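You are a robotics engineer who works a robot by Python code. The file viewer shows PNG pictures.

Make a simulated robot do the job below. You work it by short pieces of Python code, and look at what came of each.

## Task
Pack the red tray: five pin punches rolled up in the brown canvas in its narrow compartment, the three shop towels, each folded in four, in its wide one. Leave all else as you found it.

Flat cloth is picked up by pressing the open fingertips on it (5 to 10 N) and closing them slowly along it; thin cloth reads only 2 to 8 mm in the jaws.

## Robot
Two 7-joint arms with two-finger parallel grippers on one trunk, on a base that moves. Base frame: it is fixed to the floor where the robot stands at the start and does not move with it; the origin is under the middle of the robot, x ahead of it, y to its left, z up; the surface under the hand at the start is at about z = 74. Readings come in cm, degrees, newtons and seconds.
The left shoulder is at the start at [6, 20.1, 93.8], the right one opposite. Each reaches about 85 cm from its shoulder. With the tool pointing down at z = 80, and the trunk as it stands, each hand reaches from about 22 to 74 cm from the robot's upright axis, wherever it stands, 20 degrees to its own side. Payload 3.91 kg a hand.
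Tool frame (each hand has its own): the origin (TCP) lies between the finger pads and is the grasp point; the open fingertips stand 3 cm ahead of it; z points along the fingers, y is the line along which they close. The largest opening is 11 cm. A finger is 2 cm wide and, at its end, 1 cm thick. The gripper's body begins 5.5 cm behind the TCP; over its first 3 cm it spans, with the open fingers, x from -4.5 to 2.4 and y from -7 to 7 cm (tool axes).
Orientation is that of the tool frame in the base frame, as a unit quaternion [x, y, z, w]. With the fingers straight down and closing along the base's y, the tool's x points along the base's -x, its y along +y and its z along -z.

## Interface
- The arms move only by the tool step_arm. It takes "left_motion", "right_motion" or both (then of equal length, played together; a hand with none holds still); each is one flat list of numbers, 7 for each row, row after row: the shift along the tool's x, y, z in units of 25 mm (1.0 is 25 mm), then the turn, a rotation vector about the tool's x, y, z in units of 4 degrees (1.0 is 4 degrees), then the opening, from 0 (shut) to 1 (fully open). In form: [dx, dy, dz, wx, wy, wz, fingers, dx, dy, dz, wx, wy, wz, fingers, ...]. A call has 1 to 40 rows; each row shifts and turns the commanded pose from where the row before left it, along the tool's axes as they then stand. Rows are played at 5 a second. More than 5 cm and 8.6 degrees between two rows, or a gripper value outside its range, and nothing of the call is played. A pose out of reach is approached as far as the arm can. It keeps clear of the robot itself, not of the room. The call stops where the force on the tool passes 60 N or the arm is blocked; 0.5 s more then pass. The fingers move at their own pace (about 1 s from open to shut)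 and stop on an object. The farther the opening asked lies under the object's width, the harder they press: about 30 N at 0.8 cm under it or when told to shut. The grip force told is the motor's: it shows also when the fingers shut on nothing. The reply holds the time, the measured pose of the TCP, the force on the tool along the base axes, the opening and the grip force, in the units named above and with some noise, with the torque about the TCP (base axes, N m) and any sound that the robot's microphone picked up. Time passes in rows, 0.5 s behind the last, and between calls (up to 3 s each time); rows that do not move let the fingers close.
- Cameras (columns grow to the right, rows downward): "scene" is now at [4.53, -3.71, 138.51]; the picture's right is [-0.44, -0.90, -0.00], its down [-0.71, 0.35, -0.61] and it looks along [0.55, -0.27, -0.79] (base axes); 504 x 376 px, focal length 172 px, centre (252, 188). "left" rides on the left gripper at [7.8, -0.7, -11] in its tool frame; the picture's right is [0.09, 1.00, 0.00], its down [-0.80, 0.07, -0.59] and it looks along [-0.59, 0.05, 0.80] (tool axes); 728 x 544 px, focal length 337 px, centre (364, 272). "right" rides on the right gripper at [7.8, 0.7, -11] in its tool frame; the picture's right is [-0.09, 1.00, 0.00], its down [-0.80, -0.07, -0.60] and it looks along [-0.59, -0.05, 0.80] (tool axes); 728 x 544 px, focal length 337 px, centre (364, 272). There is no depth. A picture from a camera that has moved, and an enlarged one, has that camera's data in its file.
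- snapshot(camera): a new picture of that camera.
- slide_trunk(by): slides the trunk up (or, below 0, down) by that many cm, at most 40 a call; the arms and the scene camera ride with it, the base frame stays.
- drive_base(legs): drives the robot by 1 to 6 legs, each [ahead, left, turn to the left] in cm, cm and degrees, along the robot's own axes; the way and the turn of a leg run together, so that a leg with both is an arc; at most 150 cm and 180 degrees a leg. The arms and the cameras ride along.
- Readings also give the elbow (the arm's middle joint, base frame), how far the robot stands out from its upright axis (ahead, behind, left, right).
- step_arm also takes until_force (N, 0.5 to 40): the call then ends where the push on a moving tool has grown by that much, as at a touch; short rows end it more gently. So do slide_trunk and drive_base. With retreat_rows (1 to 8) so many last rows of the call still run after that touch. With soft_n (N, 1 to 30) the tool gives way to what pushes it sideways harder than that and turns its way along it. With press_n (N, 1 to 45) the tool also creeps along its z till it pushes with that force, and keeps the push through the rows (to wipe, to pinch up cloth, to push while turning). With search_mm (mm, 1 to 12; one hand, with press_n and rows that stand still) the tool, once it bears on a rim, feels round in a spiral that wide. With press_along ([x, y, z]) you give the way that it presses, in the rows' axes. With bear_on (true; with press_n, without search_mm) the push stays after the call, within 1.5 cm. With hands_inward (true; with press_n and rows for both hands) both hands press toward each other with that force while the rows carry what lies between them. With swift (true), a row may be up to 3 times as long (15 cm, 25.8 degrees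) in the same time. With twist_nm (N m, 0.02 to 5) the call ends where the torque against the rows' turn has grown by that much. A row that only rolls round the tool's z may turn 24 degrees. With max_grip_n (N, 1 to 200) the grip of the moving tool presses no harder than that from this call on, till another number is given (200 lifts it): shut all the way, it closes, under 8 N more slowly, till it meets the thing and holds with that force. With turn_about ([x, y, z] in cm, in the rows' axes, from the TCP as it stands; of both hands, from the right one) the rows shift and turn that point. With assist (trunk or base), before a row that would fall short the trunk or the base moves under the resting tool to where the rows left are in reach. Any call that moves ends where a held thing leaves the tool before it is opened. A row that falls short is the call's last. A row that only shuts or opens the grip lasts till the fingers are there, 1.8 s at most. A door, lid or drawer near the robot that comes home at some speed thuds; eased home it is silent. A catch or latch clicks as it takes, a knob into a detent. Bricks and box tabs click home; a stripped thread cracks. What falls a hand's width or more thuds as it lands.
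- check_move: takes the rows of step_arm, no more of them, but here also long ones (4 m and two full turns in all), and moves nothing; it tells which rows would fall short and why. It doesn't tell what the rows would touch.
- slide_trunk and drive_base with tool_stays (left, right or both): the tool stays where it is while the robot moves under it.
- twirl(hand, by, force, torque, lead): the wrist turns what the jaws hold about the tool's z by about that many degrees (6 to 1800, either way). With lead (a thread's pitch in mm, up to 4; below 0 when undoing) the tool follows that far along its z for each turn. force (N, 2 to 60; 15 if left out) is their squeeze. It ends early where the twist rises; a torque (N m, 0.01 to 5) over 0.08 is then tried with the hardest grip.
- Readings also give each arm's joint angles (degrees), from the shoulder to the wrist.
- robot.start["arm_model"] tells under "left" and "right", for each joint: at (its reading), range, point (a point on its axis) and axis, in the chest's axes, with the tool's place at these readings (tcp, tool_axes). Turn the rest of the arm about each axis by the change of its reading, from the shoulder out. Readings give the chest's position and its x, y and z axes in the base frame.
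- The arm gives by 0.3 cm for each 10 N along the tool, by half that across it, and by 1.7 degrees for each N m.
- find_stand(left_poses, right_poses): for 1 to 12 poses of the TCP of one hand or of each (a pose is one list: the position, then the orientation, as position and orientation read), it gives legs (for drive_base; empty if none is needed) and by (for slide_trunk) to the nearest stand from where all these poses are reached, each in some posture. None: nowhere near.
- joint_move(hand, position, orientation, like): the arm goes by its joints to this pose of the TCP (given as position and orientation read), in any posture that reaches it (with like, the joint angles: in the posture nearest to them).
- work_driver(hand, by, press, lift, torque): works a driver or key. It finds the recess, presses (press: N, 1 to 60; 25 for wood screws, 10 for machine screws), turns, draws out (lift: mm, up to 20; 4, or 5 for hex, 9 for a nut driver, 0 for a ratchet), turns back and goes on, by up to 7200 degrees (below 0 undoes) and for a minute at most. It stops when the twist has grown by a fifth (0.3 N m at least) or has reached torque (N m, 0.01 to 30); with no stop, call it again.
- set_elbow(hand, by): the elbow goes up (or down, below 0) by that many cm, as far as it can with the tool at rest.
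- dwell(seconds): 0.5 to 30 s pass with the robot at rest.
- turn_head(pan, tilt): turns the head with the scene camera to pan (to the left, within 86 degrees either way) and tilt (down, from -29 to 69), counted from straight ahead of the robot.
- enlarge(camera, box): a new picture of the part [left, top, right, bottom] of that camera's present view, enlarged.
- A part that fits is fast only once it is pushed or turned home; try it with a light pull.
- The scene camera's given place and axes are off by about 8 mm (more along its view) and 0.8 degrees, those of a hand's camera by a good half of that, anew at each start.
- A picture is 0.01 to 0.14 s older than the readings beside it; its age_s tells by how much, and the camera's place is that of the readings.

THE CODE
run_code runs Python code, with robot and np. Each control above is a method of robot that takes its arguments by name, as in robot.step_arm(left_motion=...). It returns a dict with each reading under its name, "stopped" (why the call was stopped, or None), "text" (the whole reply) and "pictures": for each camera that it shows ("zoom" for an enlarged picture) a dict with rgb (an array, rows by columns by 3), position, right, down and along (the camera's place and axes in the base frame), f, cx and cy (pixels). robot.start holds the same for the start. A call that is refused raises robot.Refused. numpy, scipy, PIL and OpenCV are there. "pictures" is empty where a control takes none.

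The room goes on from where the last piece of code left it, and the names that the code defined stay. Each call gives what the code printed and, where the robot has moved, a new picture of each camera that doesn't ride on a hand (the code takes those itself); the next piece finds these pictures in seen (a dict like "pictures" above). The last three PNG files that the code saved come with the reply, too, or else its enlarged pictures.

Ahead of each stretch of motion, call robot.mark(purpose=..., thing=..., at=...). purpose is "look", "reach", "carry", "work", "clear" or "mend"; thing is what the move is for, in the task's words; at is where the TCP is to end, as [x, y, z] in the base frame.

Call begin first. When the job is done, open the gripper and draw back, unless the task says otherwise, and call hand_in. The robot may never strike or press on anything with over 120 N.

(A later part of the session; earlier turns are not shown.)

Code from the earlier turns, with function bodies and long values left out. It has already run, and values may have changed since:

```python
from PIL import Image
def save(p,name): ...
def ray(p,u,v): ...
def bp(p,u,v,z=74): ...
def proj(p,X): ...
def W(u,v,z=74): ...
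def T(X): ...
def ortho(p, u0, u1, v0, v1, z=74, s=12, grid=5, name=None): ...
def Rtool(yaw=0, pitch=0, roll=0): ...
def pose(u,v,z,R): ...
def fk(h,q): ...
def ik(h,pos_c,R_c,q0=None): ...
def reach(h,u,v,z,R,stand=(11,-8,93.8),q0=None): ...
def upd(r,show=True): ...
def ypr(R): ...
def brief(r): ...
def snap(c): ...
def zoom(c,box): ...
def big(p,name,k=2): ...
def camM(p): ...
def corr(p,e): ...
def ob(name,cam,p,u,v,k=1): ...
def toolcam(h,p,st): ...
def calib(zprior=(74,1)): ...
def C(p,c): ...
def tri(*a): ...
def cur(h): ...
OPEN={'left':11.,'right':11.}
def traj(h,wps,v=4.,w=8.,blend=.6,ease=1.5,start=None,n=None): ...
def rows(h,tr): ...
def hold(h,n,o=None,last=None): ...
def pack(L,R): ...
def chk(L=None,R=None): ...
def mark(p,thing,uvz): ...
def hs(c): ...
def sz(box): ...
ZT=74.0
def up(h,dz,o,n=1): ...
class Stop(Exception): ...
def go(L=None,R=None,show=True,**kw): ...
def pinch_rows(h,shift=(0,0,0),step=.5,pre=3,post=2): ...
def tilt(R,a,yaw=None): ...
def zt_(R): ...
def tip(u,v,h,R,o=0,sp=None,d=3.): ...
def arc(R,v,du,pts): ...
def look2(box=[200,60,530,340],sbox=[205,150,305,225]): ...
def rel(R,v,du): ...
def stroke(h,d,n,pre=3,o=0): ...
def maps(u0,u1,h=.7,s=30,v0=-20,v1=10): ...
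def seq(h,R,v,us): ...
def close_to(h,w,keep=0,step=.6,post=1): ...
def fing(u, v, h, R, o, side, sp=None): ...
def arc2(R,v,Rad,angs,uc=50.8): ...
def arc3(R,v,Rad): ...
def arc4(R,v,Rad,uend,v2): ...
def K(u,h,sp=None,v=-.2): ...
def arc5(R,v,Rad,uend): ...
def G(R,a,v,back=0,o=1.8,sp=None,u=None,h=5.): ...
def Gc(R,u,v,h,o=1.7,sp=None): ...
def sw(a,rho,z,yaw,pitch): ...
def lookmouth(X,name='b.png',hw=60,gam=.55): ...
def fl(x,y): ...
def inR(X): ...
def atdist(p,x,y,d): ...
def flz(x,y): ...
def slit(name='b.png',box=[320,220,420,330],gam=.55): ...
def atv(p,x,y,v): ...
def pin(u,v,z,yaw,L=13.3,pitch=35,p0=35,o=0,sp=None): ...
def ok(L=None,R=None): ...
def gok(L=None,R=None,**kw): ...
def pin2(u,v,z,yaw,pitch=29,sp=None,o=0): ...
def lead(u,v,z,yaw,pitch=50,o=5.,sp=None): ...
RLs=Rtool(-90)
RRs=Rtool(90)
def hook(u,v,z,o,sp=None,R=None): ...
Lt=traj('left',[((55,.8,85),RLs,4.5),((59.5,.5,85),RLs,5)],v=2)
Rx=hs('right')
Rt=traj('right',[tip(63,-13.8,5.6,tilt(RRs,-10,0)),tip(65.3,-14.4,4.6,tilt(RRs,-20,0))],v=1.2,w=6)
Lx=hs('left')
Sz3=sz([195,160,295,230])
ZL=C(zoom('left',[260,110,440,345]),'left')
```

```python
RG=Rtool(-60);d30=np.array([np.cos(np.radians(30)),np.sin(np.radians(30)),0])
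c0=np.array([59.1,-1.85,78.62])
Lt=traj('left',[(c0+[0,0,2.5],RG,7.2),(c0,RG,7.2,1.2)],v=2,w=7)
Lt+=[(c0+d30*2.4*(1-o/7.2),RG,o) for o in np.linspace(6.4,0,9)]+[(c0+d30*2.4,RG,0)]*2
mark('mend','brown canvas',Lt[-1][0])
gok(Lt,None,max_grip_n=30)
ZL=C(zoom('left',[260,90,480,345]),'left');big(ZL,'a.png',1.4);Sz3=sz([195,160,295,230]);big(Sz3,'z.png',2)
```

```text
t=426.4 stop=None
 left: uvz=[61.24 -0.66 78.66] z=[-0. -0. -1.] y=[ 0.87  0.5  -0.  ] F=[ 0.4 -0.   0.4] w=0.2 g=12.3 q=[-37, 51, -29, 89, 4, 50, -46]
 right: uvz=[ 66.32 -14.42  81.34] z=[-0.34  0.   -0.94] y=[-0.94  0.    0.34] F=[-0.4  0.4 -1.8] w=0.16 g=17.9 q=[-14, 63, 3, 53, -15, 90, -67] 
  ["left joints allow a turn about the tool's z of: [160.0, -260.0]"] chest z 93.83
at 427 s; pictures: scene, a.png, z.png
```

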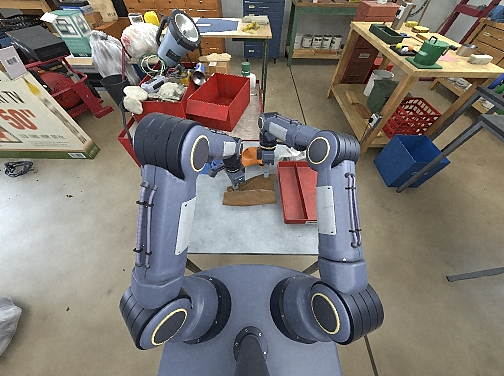

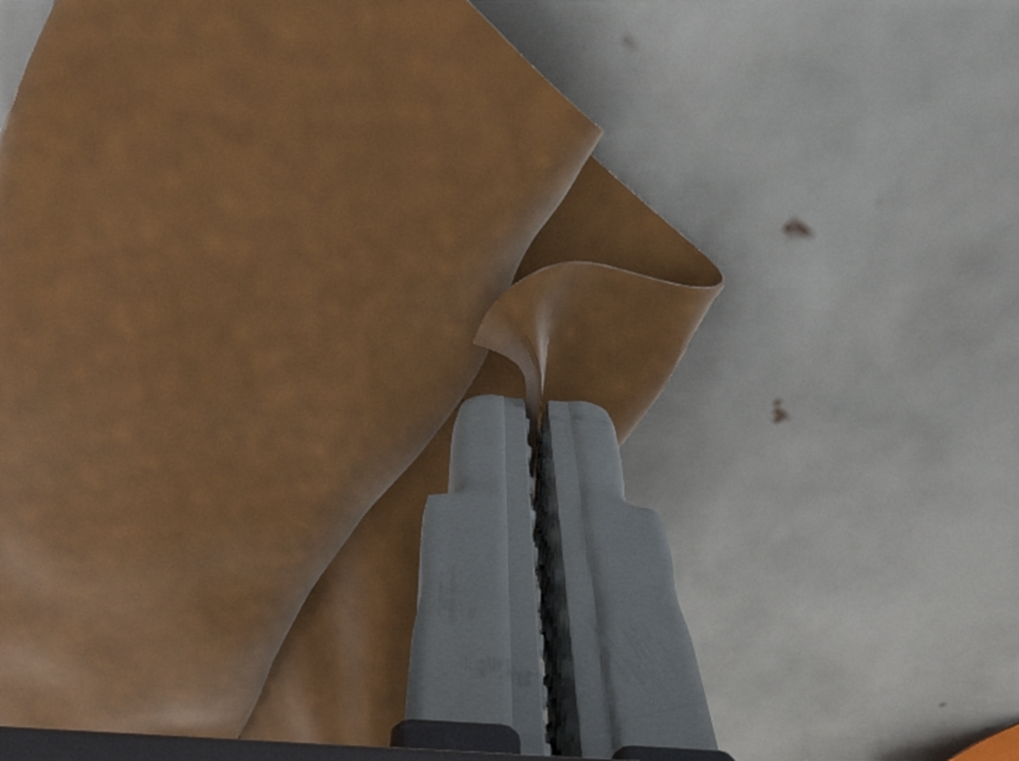

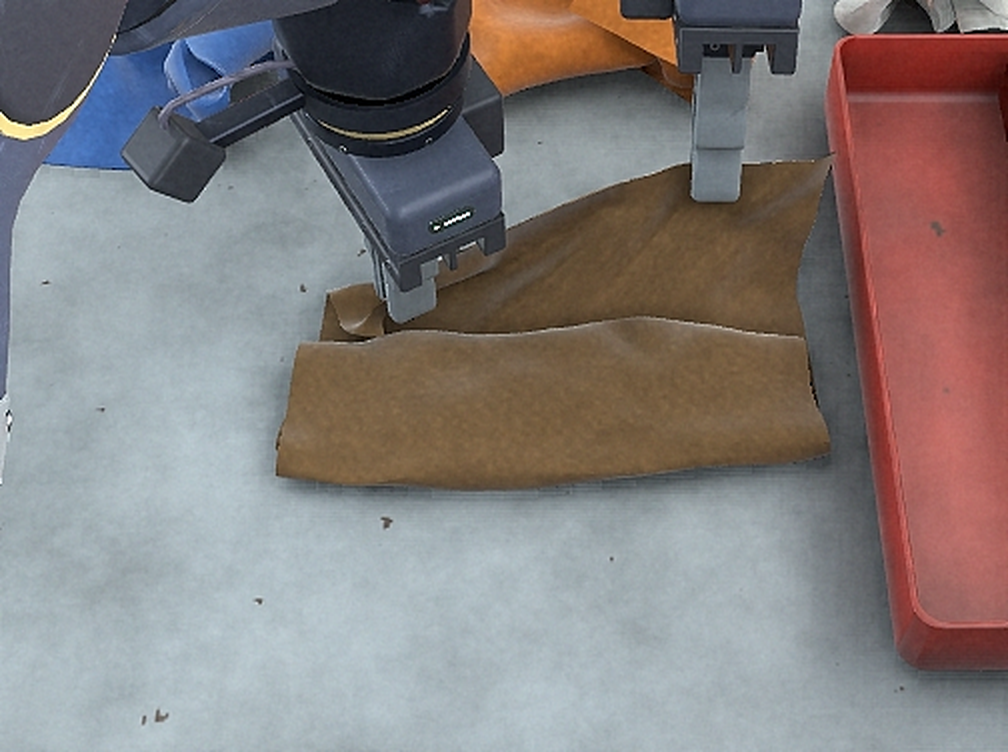

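```python
Lt=traj('left',[tip(63,0,4,Rtool(-78),0),tip(66,1.0,4.6,tilt(RLs,-8,0),0),tip(73,3.0,5.3,tilt(RLs,-5,0),0)],v=1.5,w=6)
Rt=hold('right',4)+traj('right',[tip(66.3,-14.1,4.6,tilt(RRs,-12,0),0),tip(73,-12.0,5.3,tilt(RRs,-5,0),0)],n=len(Lt)-4)
mark('mend','brown canvas',Lt[-1][0])
gok(Lt,Rt,max_grip_n=200)
Sz3=sz([195,150,295,225]);big(Sz3,'z.png',2)
Lx=hs('left');Rx=hs('right');Image.fromarray(np.hstack([Lx['rgb'],Rx['rgb']])).save('b.png')
```

```text
t=429.6 stop=None
 left: uvz=[73.2   3.1  82.32] z=[-0.09 -0.01 -1.  ] y=[ 1.    0.01 -0.09] F=[-0.2  0.1 -0.1] w=0.2 g=11.4 q=[-19, 63, -19, 48, -2, 78, -80]
 right: uvz=[ 73.3  -11.98  82.3 ] z=[-0.09 -0.   -1.  ] y=[-1.   -0.    0.09] F=[ 0.1  0.4 -1.3] w=0.16 g=17.5 q=[-17, 67, 2, 42, -19, 83, -67] 
  ["left joints allow a turn about the tool's z of: [100.0, -270.0]", "right joints allow a turn about the tool's z of: [260.0, -110.0]"] chest z 93.83
at 430 s; pictures: scene, z.png, b.png
```

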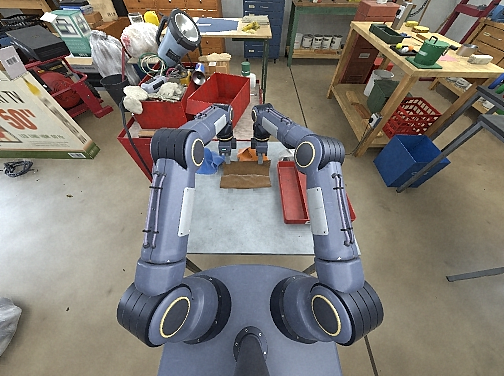

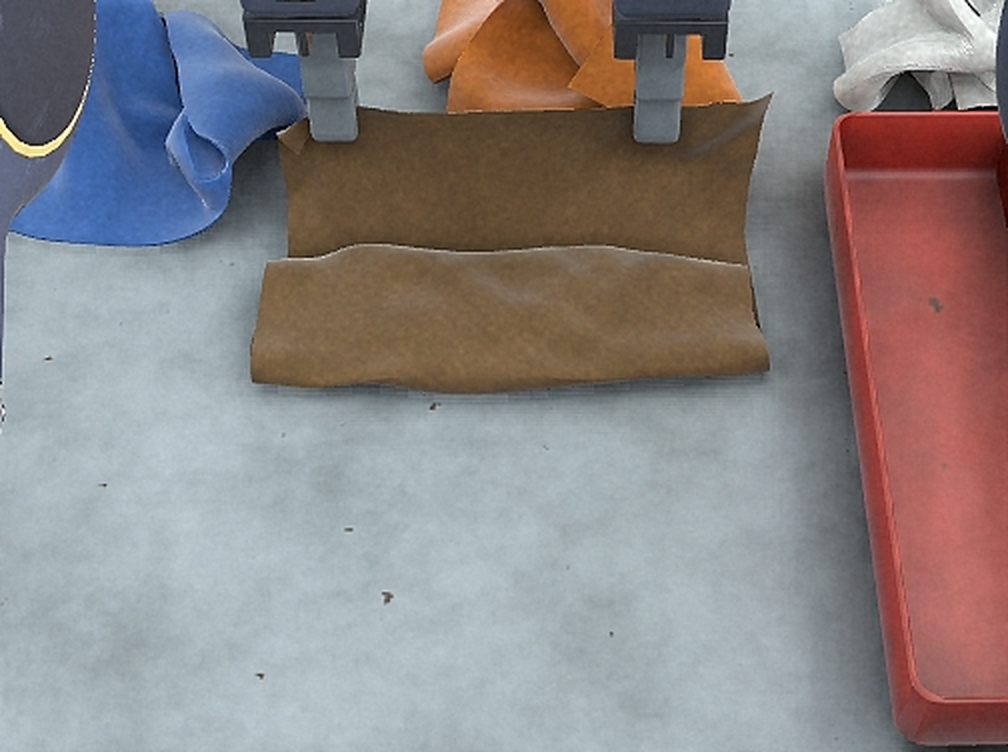

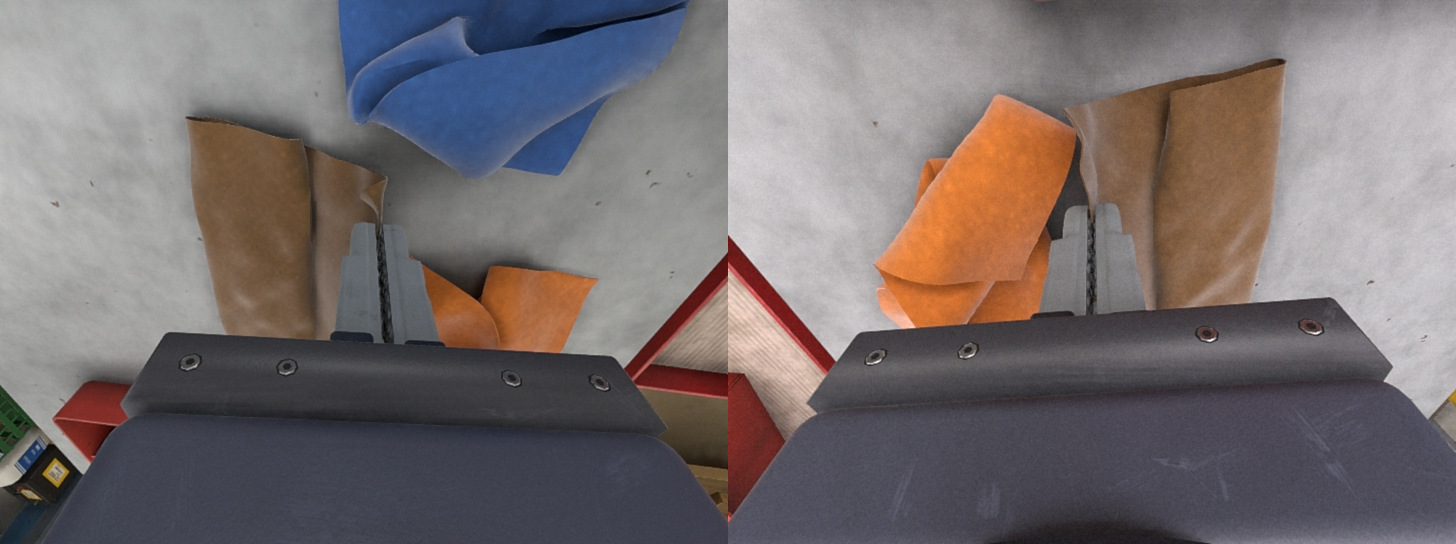

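```python
def both(pts,vl=3.0,vr=-12.0,**k):
    Lt=traj('left',[tip(u,vl,h,tilt(RLs,a,0),0) for u,h,a in pts],**k)
    Rt=traj('right',[tip(u,vr,h,tilt(RRs,a,0),0) for u,h,a in pts],n=len(Lt),**{x:y for x,y in k.items() if x!='n'})
    return Lt,Rt
Lt,Rt=both([(71.5,8.5,-5),(68,13,-5)],v=1.0)
mark('mend','brown canvas',Lt[-1][0])
gok(Lt,Rt)
def ends(u,h=1.5,vl=7,vr=-17,hw=75,name='b.png'):
    o=[];P=[]
    for c,v in(('left',vl),('right',vr)):
        X=hs(c);q=proj(X,W(u,v,ZT+h));Z=C(zoom(c,[max(0,q[0]-hw),max(0,q[1]-hw*.75),min(728,q[0]+hw),min(544,q[1]+hw*.75)]),c);P.append(Z)
        o.append(np.clip((Z['rgb']/200.)**.65*255,0,255).astype(np.uint8))
    Image.fromarray(np.hstack(o)).save(name);return P
ZL,ZR=ends(60)
Sz3=sz([195,150,295,225]);big(Sz3,'z.png',2)
```

```text
t=432.2 stop=None
 left: uvz=[68.29  2.96 89.96] z=[-0.09  0.   -1.  ] y=[ 1.    0.   -0.09] F=[ 0.2 -0.  -0.1] w=0.2 g=11.1 q=[-26, 50, -21, 60, -3, 81, -78]
 right: uvz=[ 68.24 -11.92  90.  ] z=[-0.09 -0.   -1.  ] y=[-1.    0.    0.09] F=[ 0.   0.4 -1.6] w=0.16 g=18.4 q=[-20, 54, 3, 55, -19, 84, -63] 
  ["left joints allow a turn about the tool's z of: [110.0, -280.0]", "right joints allow a turn about the tool's z of: [260.0, -120.0]"] chest z 93.86
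at 432 s; pictures: scene, b.png, z.png
```

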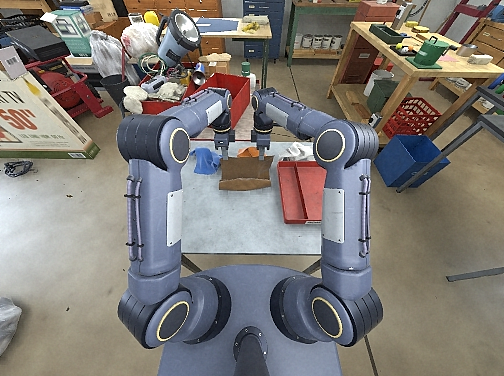

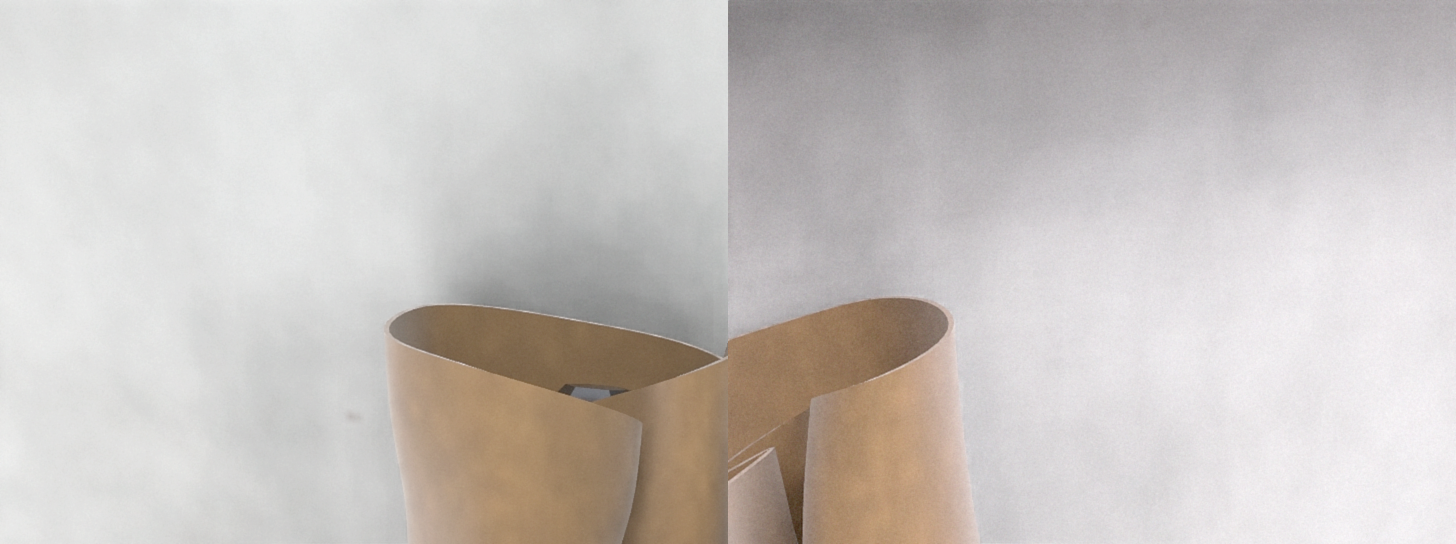

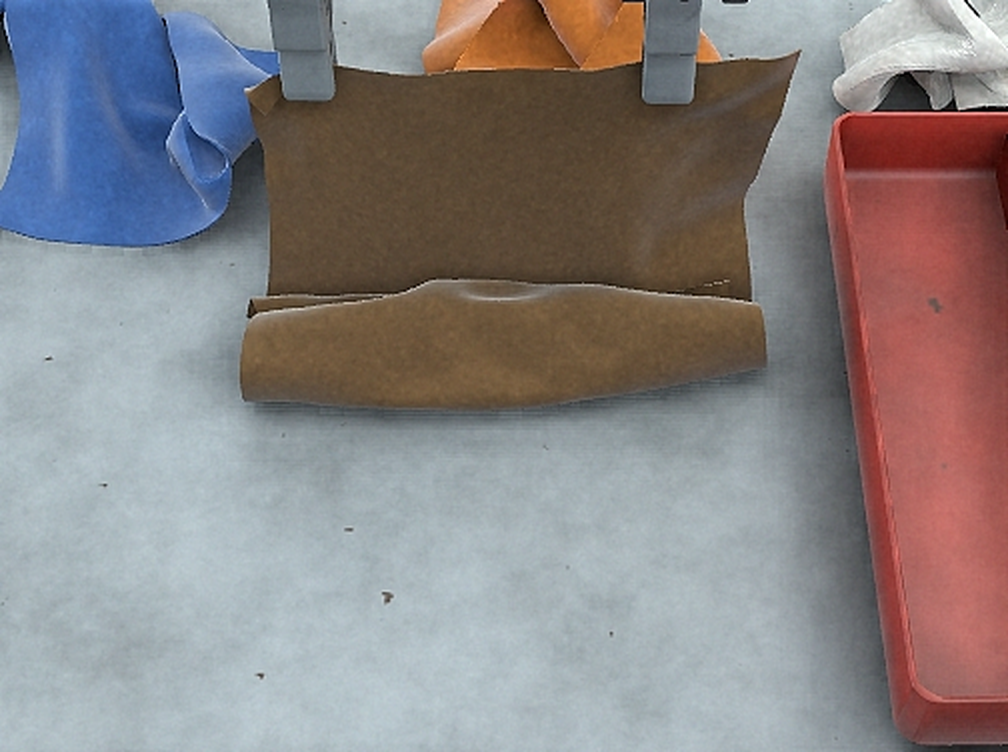

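```python
Lt,Rt=both([(64.5,18,-3)],v=1.0)
mark('mend','brown canvas',Lt[-1][0])
gok(Lt,Rt)
ZL,ZR=ends(60,hw=70)
Sz3=sz([195,155,295,230]);big(Sz3,'z.png',2)
```

```text
t=434.4 stop=None
 left: uvz=[64.65  3.08 95.  ] z=[-0.05  0.   -1.  ] y=[ 1.   -0.   -0.05] F=[ 0.6 -0.7  0.4] w=0.2 g=11.6 q=[-30, 41, -22, 67, -5, 82, -76]
 right: uvz=[ 64.64 -12.07  94.99] z=[-0.05  0.   -1.  ] y=[-1.    0.    0.05] F=[ 0.5  0.6 -1. ] w=0.16 g=18.0 q=[-23, 44, 3, 62, -19, 85, -60] 
  ["left joints allow a turn about the tool's z of: [110.0, -280.0]", "right joints allow a turn about the tool's z of: [270.0, -120.0]"] chest z 93.86
at 435 s; pictures: scene, b.png, z.png
```

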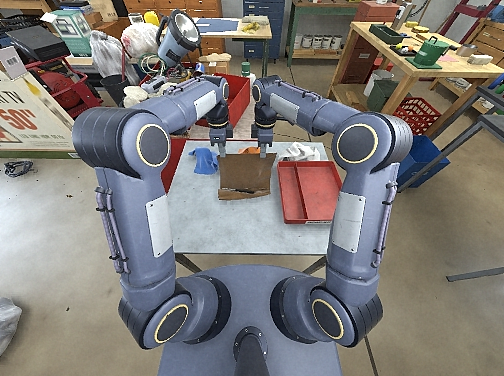

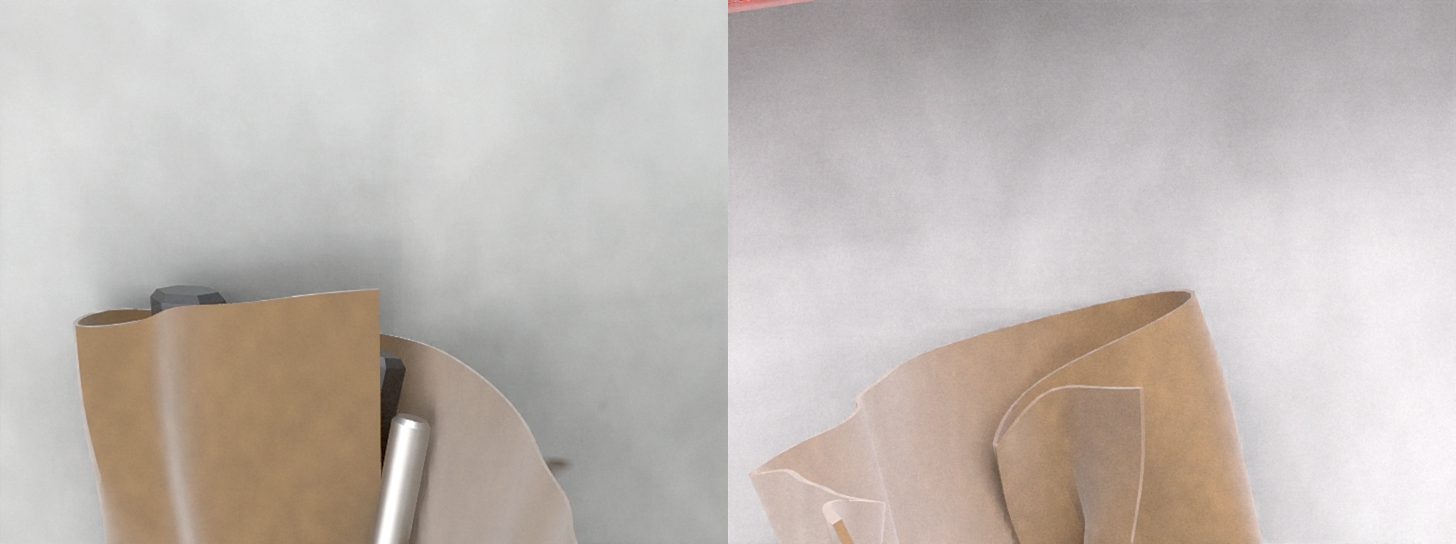

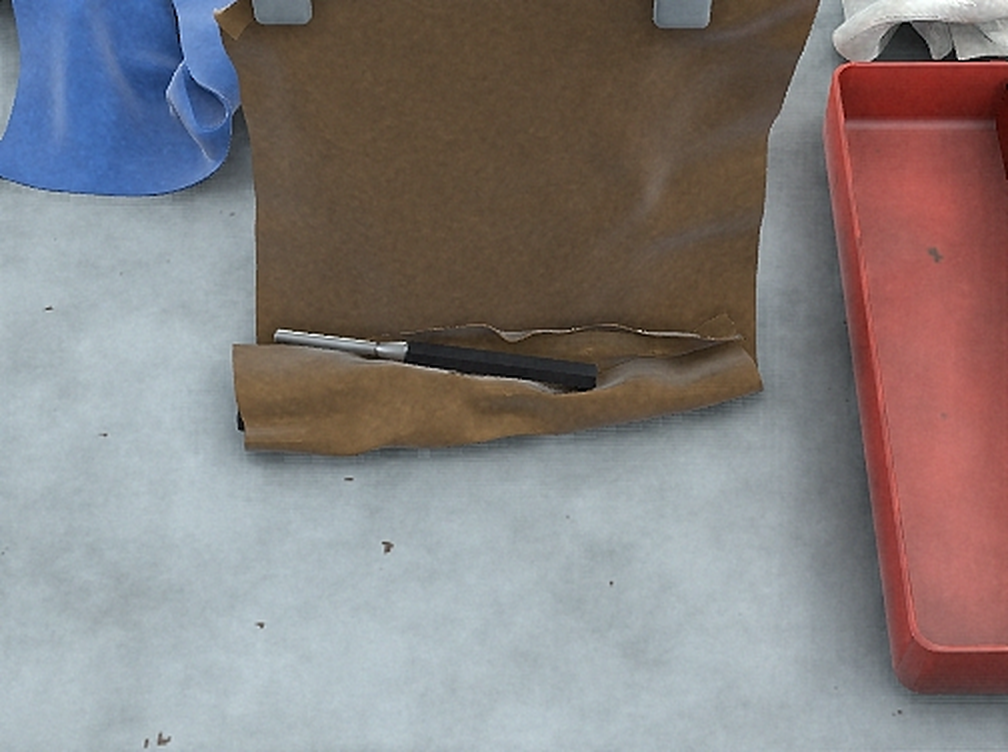

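```python
import linecache, inspect
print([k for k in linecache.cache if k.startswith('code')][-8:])
print(cur('left')[0], cur('right')[0])
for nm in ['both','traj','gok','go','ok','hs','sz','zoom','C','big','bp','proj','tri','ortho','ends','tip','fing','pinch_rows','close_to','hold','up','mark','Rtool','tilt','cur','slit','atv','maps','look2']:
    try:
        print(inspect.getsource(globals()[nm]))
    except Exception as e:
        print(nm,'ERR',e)
```

```text
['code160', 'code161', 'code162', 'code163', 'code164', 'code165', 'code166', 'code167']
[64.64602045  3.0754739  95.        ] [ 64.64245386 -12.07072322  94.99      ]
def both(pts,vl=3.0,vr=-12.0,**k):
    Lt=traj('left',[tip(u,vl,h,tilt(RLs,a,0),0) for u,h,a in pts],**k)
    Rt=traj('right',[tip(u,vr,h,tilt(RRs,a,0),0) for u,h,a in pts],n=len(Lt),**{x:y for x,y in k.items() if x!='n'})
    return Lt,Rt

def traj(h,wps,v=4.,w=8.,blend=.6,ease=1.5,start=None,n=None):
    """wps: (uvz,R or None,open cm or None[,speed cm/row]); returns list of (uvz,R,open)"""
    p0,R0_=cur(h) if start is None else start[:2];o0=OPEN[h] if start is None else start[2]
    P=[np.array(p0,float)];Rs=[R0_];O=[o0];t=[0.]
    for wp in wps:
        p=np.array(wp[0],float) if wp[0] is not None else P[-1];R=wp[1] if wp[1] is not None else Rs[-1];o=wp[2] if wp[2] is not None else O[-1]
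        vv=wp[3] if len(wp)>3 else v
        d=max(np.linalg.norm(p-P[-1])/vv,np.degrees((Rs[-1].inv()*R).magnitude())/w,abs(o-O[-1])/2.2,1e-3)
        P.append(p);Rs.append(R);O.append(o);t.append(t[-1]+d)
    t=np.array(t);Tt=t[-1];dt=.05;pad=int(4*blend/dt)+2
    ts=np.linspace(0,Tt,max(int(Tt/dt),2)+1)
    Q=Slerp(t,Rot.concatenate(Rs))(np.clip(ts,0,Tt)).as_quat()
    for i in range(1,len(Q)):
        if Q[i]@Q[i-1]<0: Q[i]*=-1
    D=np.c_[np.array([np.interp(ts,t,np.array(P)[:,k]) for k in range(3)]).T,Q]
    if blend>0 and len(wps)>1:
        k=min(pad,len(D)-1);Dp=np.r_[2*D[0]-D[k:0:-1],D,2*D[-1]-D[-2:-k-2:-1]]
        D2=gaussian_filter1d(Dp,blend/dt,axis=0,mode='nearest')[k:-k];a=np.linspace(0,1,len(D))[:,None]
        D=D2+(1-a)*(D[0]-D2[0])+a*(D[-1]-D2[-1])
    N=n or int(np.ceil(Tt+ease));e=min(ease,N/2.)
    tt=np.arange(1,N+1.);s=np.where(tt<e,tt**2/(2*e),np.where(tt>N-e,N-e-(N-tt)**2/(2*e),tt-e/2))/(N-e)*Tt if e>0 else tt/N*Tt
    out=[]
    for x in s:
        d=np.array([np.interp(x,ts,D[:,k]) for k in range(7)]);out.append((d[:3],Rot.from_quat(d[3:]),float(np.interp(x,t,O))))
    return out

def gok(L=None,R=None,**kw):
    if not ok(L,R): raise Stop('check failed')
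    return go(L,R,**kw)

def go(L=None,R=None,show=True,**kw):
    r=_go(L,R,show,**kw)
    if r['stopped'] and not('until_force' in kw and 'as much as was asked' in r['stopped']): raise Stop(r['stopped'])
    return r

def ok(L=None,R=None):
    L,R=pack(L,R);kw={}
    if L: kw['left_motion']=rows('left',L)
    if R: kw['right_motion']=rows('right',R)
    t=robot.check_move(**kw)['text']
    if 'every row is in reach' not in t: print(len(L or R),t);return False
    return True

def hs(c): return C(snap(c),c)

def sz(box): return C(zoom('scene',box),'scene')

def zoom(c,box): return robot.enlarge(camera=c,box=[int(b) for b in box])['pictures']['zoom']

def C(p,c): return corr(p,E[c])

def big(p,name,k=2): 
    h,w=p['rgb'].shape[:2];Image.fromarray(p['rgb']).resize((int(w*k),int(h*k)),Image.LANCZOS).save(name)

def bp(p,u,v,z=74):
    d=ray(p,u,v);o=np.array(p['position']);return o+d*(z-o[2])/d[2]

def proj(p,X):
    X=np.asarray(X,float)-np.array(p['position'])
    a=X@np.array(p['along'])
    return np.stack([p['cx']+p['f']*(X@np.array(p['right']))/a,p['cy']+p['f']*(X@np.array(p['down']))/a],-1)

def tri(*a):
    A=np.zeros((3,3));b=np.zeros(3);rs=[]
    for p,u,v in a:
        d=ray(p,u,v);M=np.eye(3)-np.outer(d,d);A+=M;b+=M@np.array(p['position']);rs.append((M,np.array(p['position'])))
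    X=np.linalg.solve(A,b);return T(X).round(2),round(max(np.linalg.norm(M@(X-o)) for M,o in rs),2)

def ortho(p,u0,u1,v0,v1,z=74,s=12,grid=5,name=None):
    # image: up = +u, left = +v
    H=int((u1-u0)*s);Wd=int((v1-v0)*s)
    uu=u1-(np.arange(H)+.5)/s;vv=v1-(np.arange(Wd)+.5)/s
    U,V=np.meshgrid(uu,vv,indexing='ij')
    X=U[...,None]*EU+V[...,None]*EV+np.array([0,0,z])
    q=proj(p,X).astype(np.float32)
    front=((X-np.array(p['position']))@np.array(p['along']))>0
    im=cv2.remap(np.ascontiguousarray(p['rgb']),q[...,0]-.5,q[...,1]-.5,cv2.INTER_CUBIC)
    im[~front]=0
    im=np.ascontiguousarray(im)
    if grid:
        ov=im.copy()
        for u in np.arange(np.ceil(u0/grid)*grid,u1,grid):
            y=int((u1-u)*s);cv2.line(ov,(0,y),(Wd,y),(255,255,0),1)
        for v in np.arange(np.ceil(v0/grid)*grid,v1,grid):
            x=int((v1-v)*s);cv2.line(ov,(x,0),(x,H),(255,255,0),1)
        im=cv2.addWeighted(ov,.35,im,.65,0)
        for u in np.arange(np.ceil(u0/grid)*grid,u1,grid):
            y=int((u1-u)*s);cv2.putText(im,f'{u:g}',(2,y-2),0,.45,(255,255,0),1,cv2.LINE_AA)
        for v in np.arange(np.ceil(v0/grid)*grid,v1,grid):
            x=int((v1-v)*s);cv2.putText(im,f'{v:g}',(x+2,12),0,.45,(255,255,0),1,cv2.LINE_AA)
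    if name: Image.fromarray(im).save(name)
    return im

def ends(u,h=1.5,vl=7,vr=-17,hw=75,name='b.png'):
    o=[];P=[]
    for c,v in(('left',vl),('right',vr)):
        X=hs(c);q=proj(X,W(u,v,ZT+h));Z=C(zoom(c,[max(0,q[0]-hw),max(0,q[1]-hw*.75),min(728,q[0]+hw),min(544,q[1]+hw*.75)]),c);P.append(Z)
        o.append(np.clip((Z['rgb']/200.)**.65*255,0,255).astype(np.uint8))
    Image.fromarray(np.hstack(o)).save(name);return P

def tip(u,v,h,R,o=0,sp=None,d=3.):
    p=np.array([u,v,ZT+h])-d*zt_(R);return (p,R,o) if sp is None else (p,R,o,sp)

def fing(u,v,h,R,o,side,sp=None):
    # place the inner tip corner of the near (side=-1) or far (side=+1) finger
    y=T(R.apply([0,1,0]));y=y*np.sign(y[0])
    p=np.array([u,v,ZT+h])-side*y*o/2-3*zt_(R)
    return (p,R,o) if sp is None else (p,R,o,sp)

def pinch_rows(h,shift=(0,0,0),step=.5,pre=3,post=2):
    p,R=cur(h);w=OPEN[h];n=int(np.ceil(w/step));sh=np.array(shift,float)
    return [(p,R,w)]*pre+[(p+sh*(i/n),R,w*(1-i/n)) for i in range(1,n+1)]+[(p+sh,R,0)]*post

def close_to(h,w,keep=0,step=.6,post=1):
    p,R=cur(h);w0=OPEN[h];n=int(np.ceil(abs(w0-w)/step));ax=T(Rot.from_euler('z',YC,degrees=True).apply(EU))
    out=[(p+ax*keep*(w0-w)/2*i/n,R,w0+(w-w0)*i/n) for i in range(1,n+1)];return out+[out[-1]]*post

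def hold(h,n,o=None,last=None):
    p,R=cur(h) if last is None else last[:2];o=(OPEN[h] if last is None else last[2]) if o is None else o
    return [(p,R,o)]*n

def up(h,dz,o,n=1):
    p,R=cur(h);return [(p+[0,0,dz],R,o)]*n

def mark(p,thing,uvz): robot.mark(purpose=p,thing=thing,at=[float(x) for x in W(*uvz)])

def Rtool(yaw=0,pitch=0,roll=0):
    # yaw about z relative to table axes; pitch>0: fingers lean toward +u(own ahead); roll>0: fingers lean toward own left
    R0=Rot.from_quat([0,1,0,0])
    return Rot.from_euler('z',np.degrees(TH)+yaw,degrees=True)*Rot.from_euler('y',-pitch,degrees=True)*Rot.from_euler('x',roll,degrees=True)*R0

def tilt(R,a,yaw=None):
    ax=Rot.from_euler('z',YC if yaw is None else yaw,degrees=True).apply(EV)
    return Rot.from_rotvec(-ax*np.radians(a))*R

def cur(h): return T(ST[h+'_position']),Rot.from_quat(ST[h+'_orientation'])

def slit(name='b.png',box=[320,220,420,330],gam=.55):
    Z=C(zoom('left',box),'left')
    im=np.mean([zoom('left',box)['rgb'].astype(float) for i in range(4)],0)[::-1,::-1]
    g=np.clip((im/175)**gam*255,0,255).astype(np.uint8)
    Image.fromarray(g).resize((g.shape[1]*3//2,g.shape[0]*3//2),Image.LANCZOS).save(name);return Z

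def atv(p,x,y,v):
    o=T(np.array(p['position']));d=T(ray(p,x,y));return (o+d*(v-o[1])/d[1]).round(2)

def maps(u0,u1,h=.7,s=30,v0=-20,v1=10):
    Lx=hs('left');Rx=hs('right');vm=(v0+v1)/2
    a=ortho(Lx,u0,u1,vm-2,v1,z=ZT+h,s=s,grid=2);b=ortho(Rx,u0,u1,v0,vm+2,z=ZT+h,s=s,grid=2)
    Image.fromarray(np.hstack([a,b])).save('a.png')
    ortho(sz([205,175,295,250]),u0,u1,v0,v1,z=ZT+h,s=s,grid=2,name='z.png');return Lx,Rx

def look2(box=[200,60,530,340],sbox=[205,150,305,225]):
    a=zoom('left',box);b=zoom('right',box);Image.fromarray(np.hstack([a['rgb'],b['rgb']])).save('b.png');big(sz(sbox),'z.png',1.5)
at 435 s; pictures: none, as the robot has not moved
```

```python
L=hs('left');R_=hs('right')
Image.fromarray(np.hstack([L['rgb'],R_['rgb']])).save('a.png')
big(sz([195,155,295,230]),'z.png',1.5)
big(hs('scene'),'s.png',2)
```

```text
at 435 s; pictures: a.png, z.png, s.png
```

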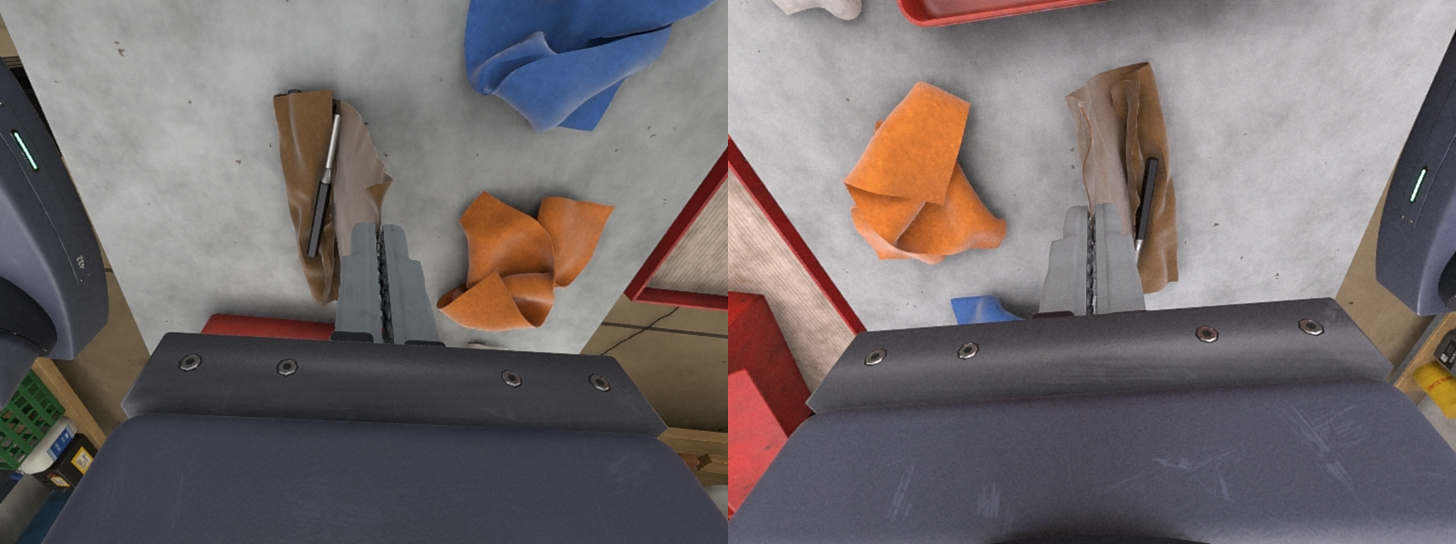

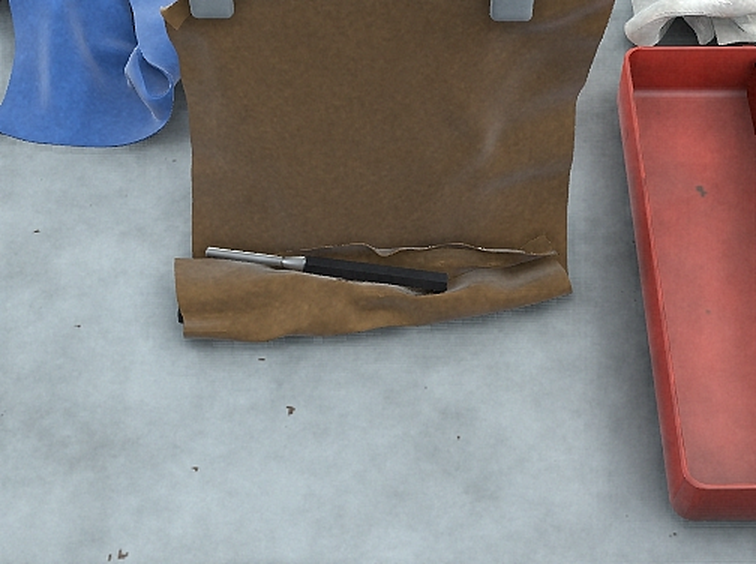

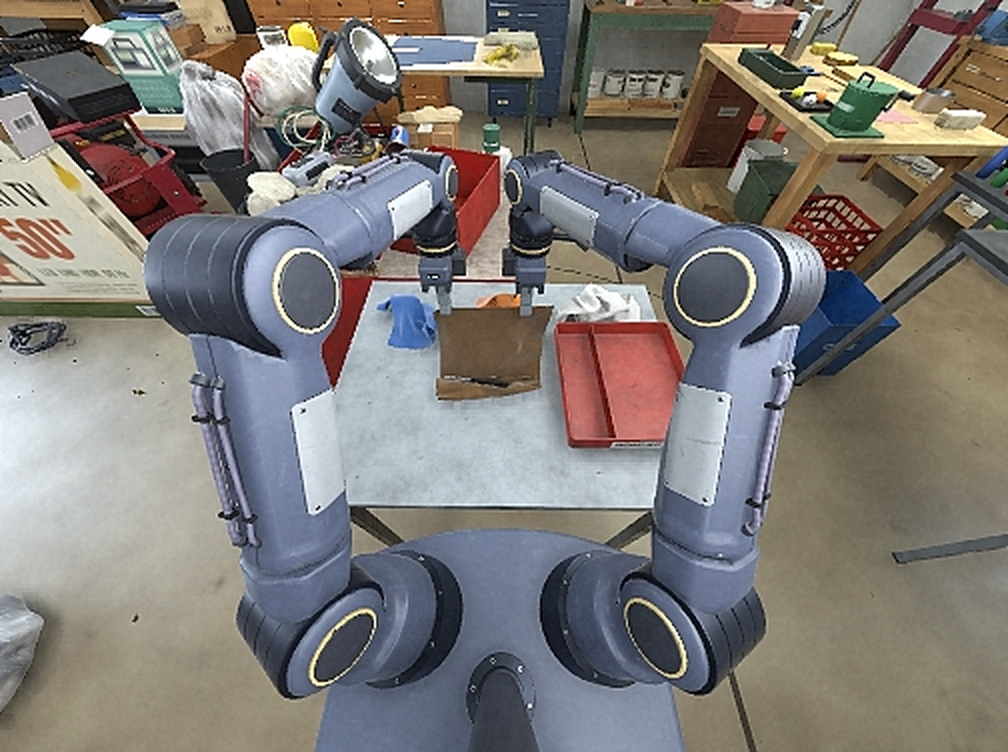

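```python
a=C(zoom('left',[250,70,410,190]),'left');b=C(zoom('right',[320,45,480,165]),'right')
g=lambda p:np.clip((p['rgb']/200.)**.65*255,0,255).astype(np.uint8)
Image.fromarray(np.hstack([g(a),g(b)])).save('b.png')
Lx,Rx=maps(52,68,h=1.0)
```

```text
at 435 s; pictures: b.png, a.png, z.png
```

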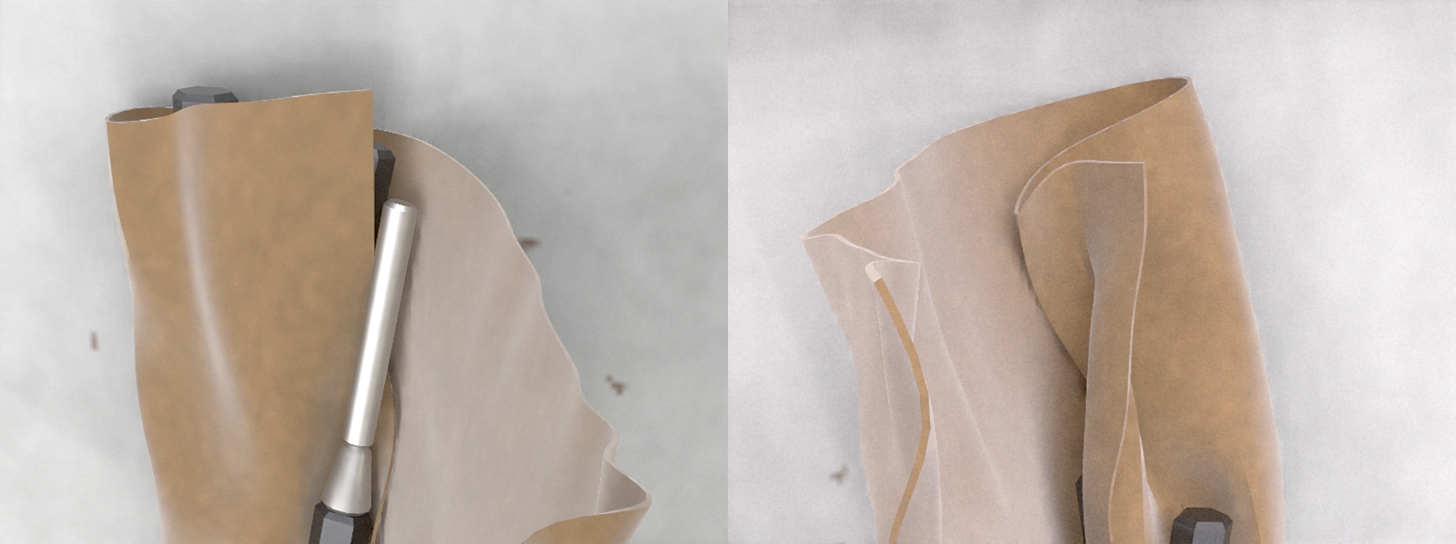

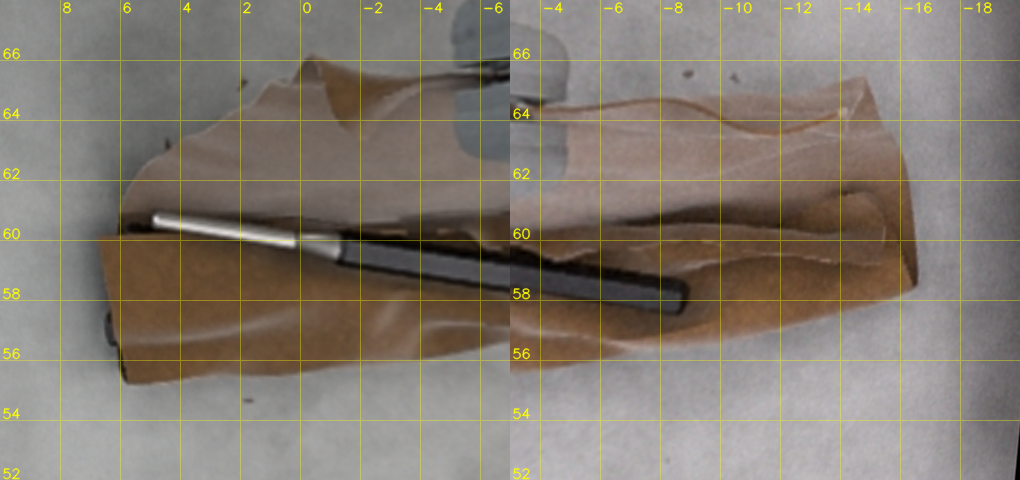

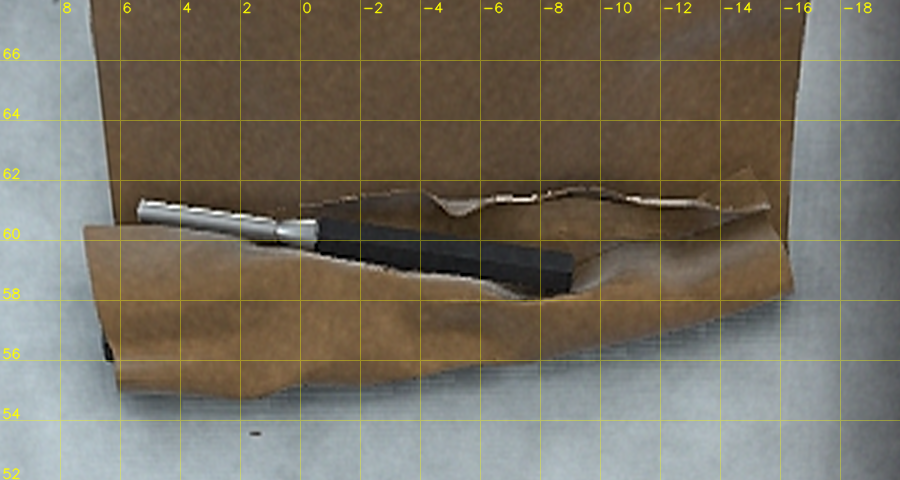

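```python
mark('mend','brown canvas',(79.3,3,81.6))
Lt,Rt=both([(69.5,16.6,-2),(74.2,13.2,0),(77.6,8.8,2),(79.3,4.6,4)],v=3.0)
Lt+=hold('left',3,2.6,Lt[-1]);Rt+=hold('right',3,2.6,Rt[-1])
r=gok(Lt,Rt)
big(sz([195,145,295,220]),'z.png',1.3)
mark('reach','pin punch',(59.5,-1.5,85))
Lt=traj('left',[tip(78.5,3,9.5,tilt(RLs,3,0),2.6),tip(60,1.0,8.5,RLs,2.4)],v=3.5)
Rt=traj('right',[tip(78.5,-12,9.5,tilt(RRs,3,0),2.6),tip(60.5,-14,9,RRs,3.0)],v=3.5,n=len(Lt))
r=gok(Lt,Rt)
Lx,Rx=maps(52,68,h=1.5)
Image.fromarray(np.hstack([Lx['rgb'],Rx['rgb']])).save('b.png')
```

```text
t=438.1 stop=None
 left: uvz=[79.16  2.97 81.67] z=[ 0.07  0.   -1.  ] y=[1.   0.   0.07] F=[0.4 0.3 0.2] w=2.6 g=0.1 q=[-16, 70, -18, 35, -3, 75, -80]
 right: uvz=[ 79.23 -11.88  81.62] z=[ 0.08 -0.   -1.  ] y=[-1.   -0.01 -0.08] F=[ 0.7 -0.  -0.9] w=2.56 g=0.0 q=[-16, 74, 1, 28, -22, 80, -70] 
  ["left joints allow a turn about the tool's z of: [100.0, -260.0]", "right joints allow a turn about the tool's z of: [250.0, -100.0]"] chest z 93.86
t=440.4 stop=None
 left: uvz=[59.9   1.1  85.42] z=[ 0.01 -0.   -1.  ] y=[ 1.   -0.01  0.01] F=[0.3 0.1 0.6] w=2.6 g=0.1 q=[-34, 40, -23, 90, -6, 58, -71]
 right: uvz=[ 60.4  -14.02  85.99] z=[ 0.  0. -1.] y=[-1.  0. -0.] F=[ 0.2  0.2 -0.5] w=2.88 g=0.0 q=[-21, 40, 2, 87, -22, 63, -56] 
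  ["left joints allow a turn about the tool's z of: [120.0, -290.0]", "right joints allow a turn about the tool's z of: [280.0, -130.0]"] chest z 93.8
at 440 s; pictures: scene, a.png, z.png, b.png
```

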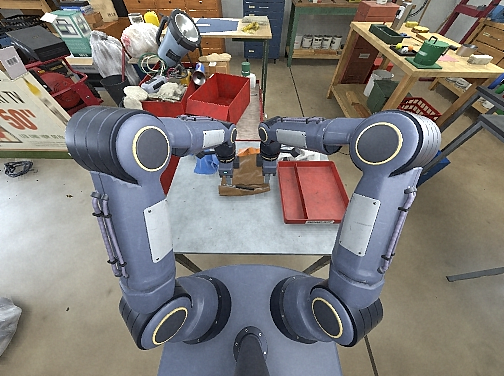

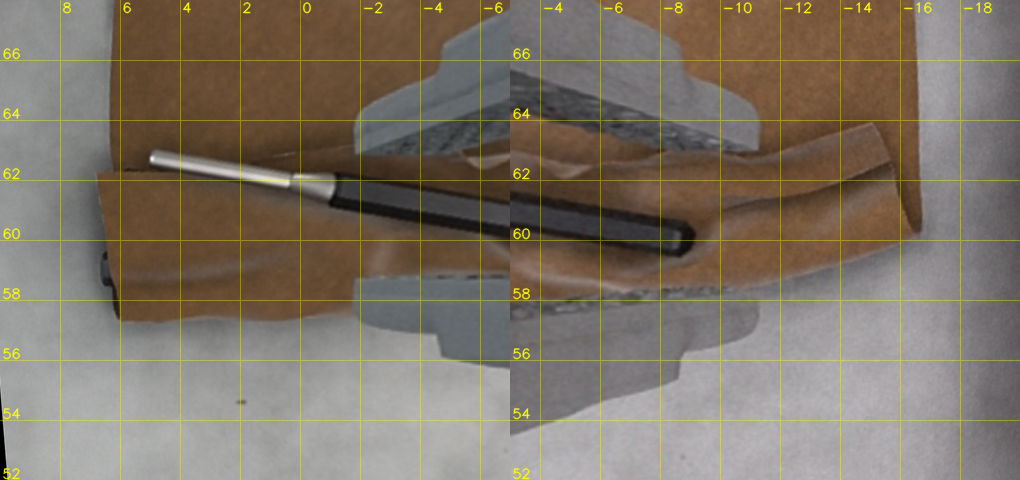

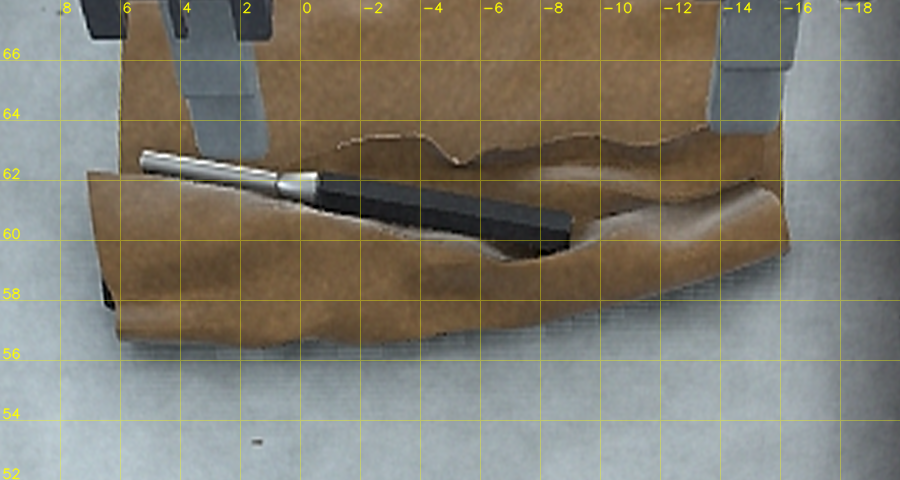

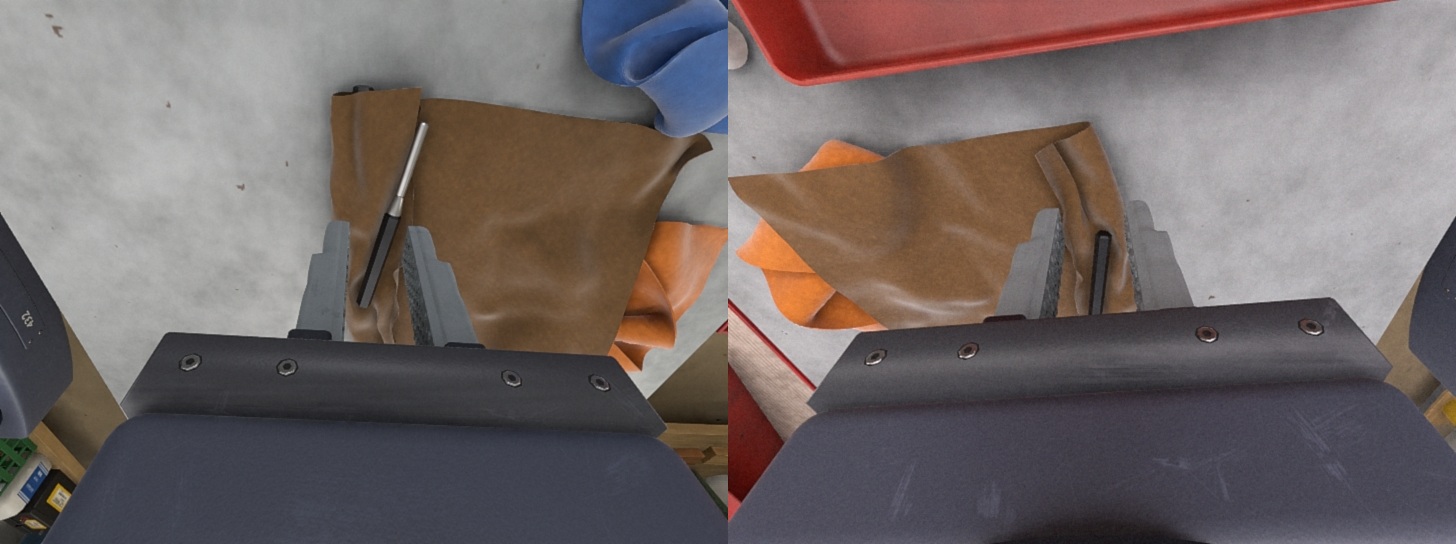

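```python
print(cur('left')[0],cur('right')[0],OPEN)
a=C(zoom('left',[270,110,550,320]),'left');b=C(zoom('right',[230,115,510,325]),'right')
Image.fromarray(np.hstack([g(a),g(b)])).save('b.png')
s=sz([220,168,275,209]);big(s,'z.png',1.5);print(a['rgb'].shape,s['rgb'].shape)
```

```text
[59.90196771  1.09656925 85.42      ] [ 60.39736485 -14.02072818  85.99      ] {'left': 2.4, 'right': 3.0}
(544, 728, 3) (376, 504, 3)
at 440 s; pictures: b.png, z.png
```

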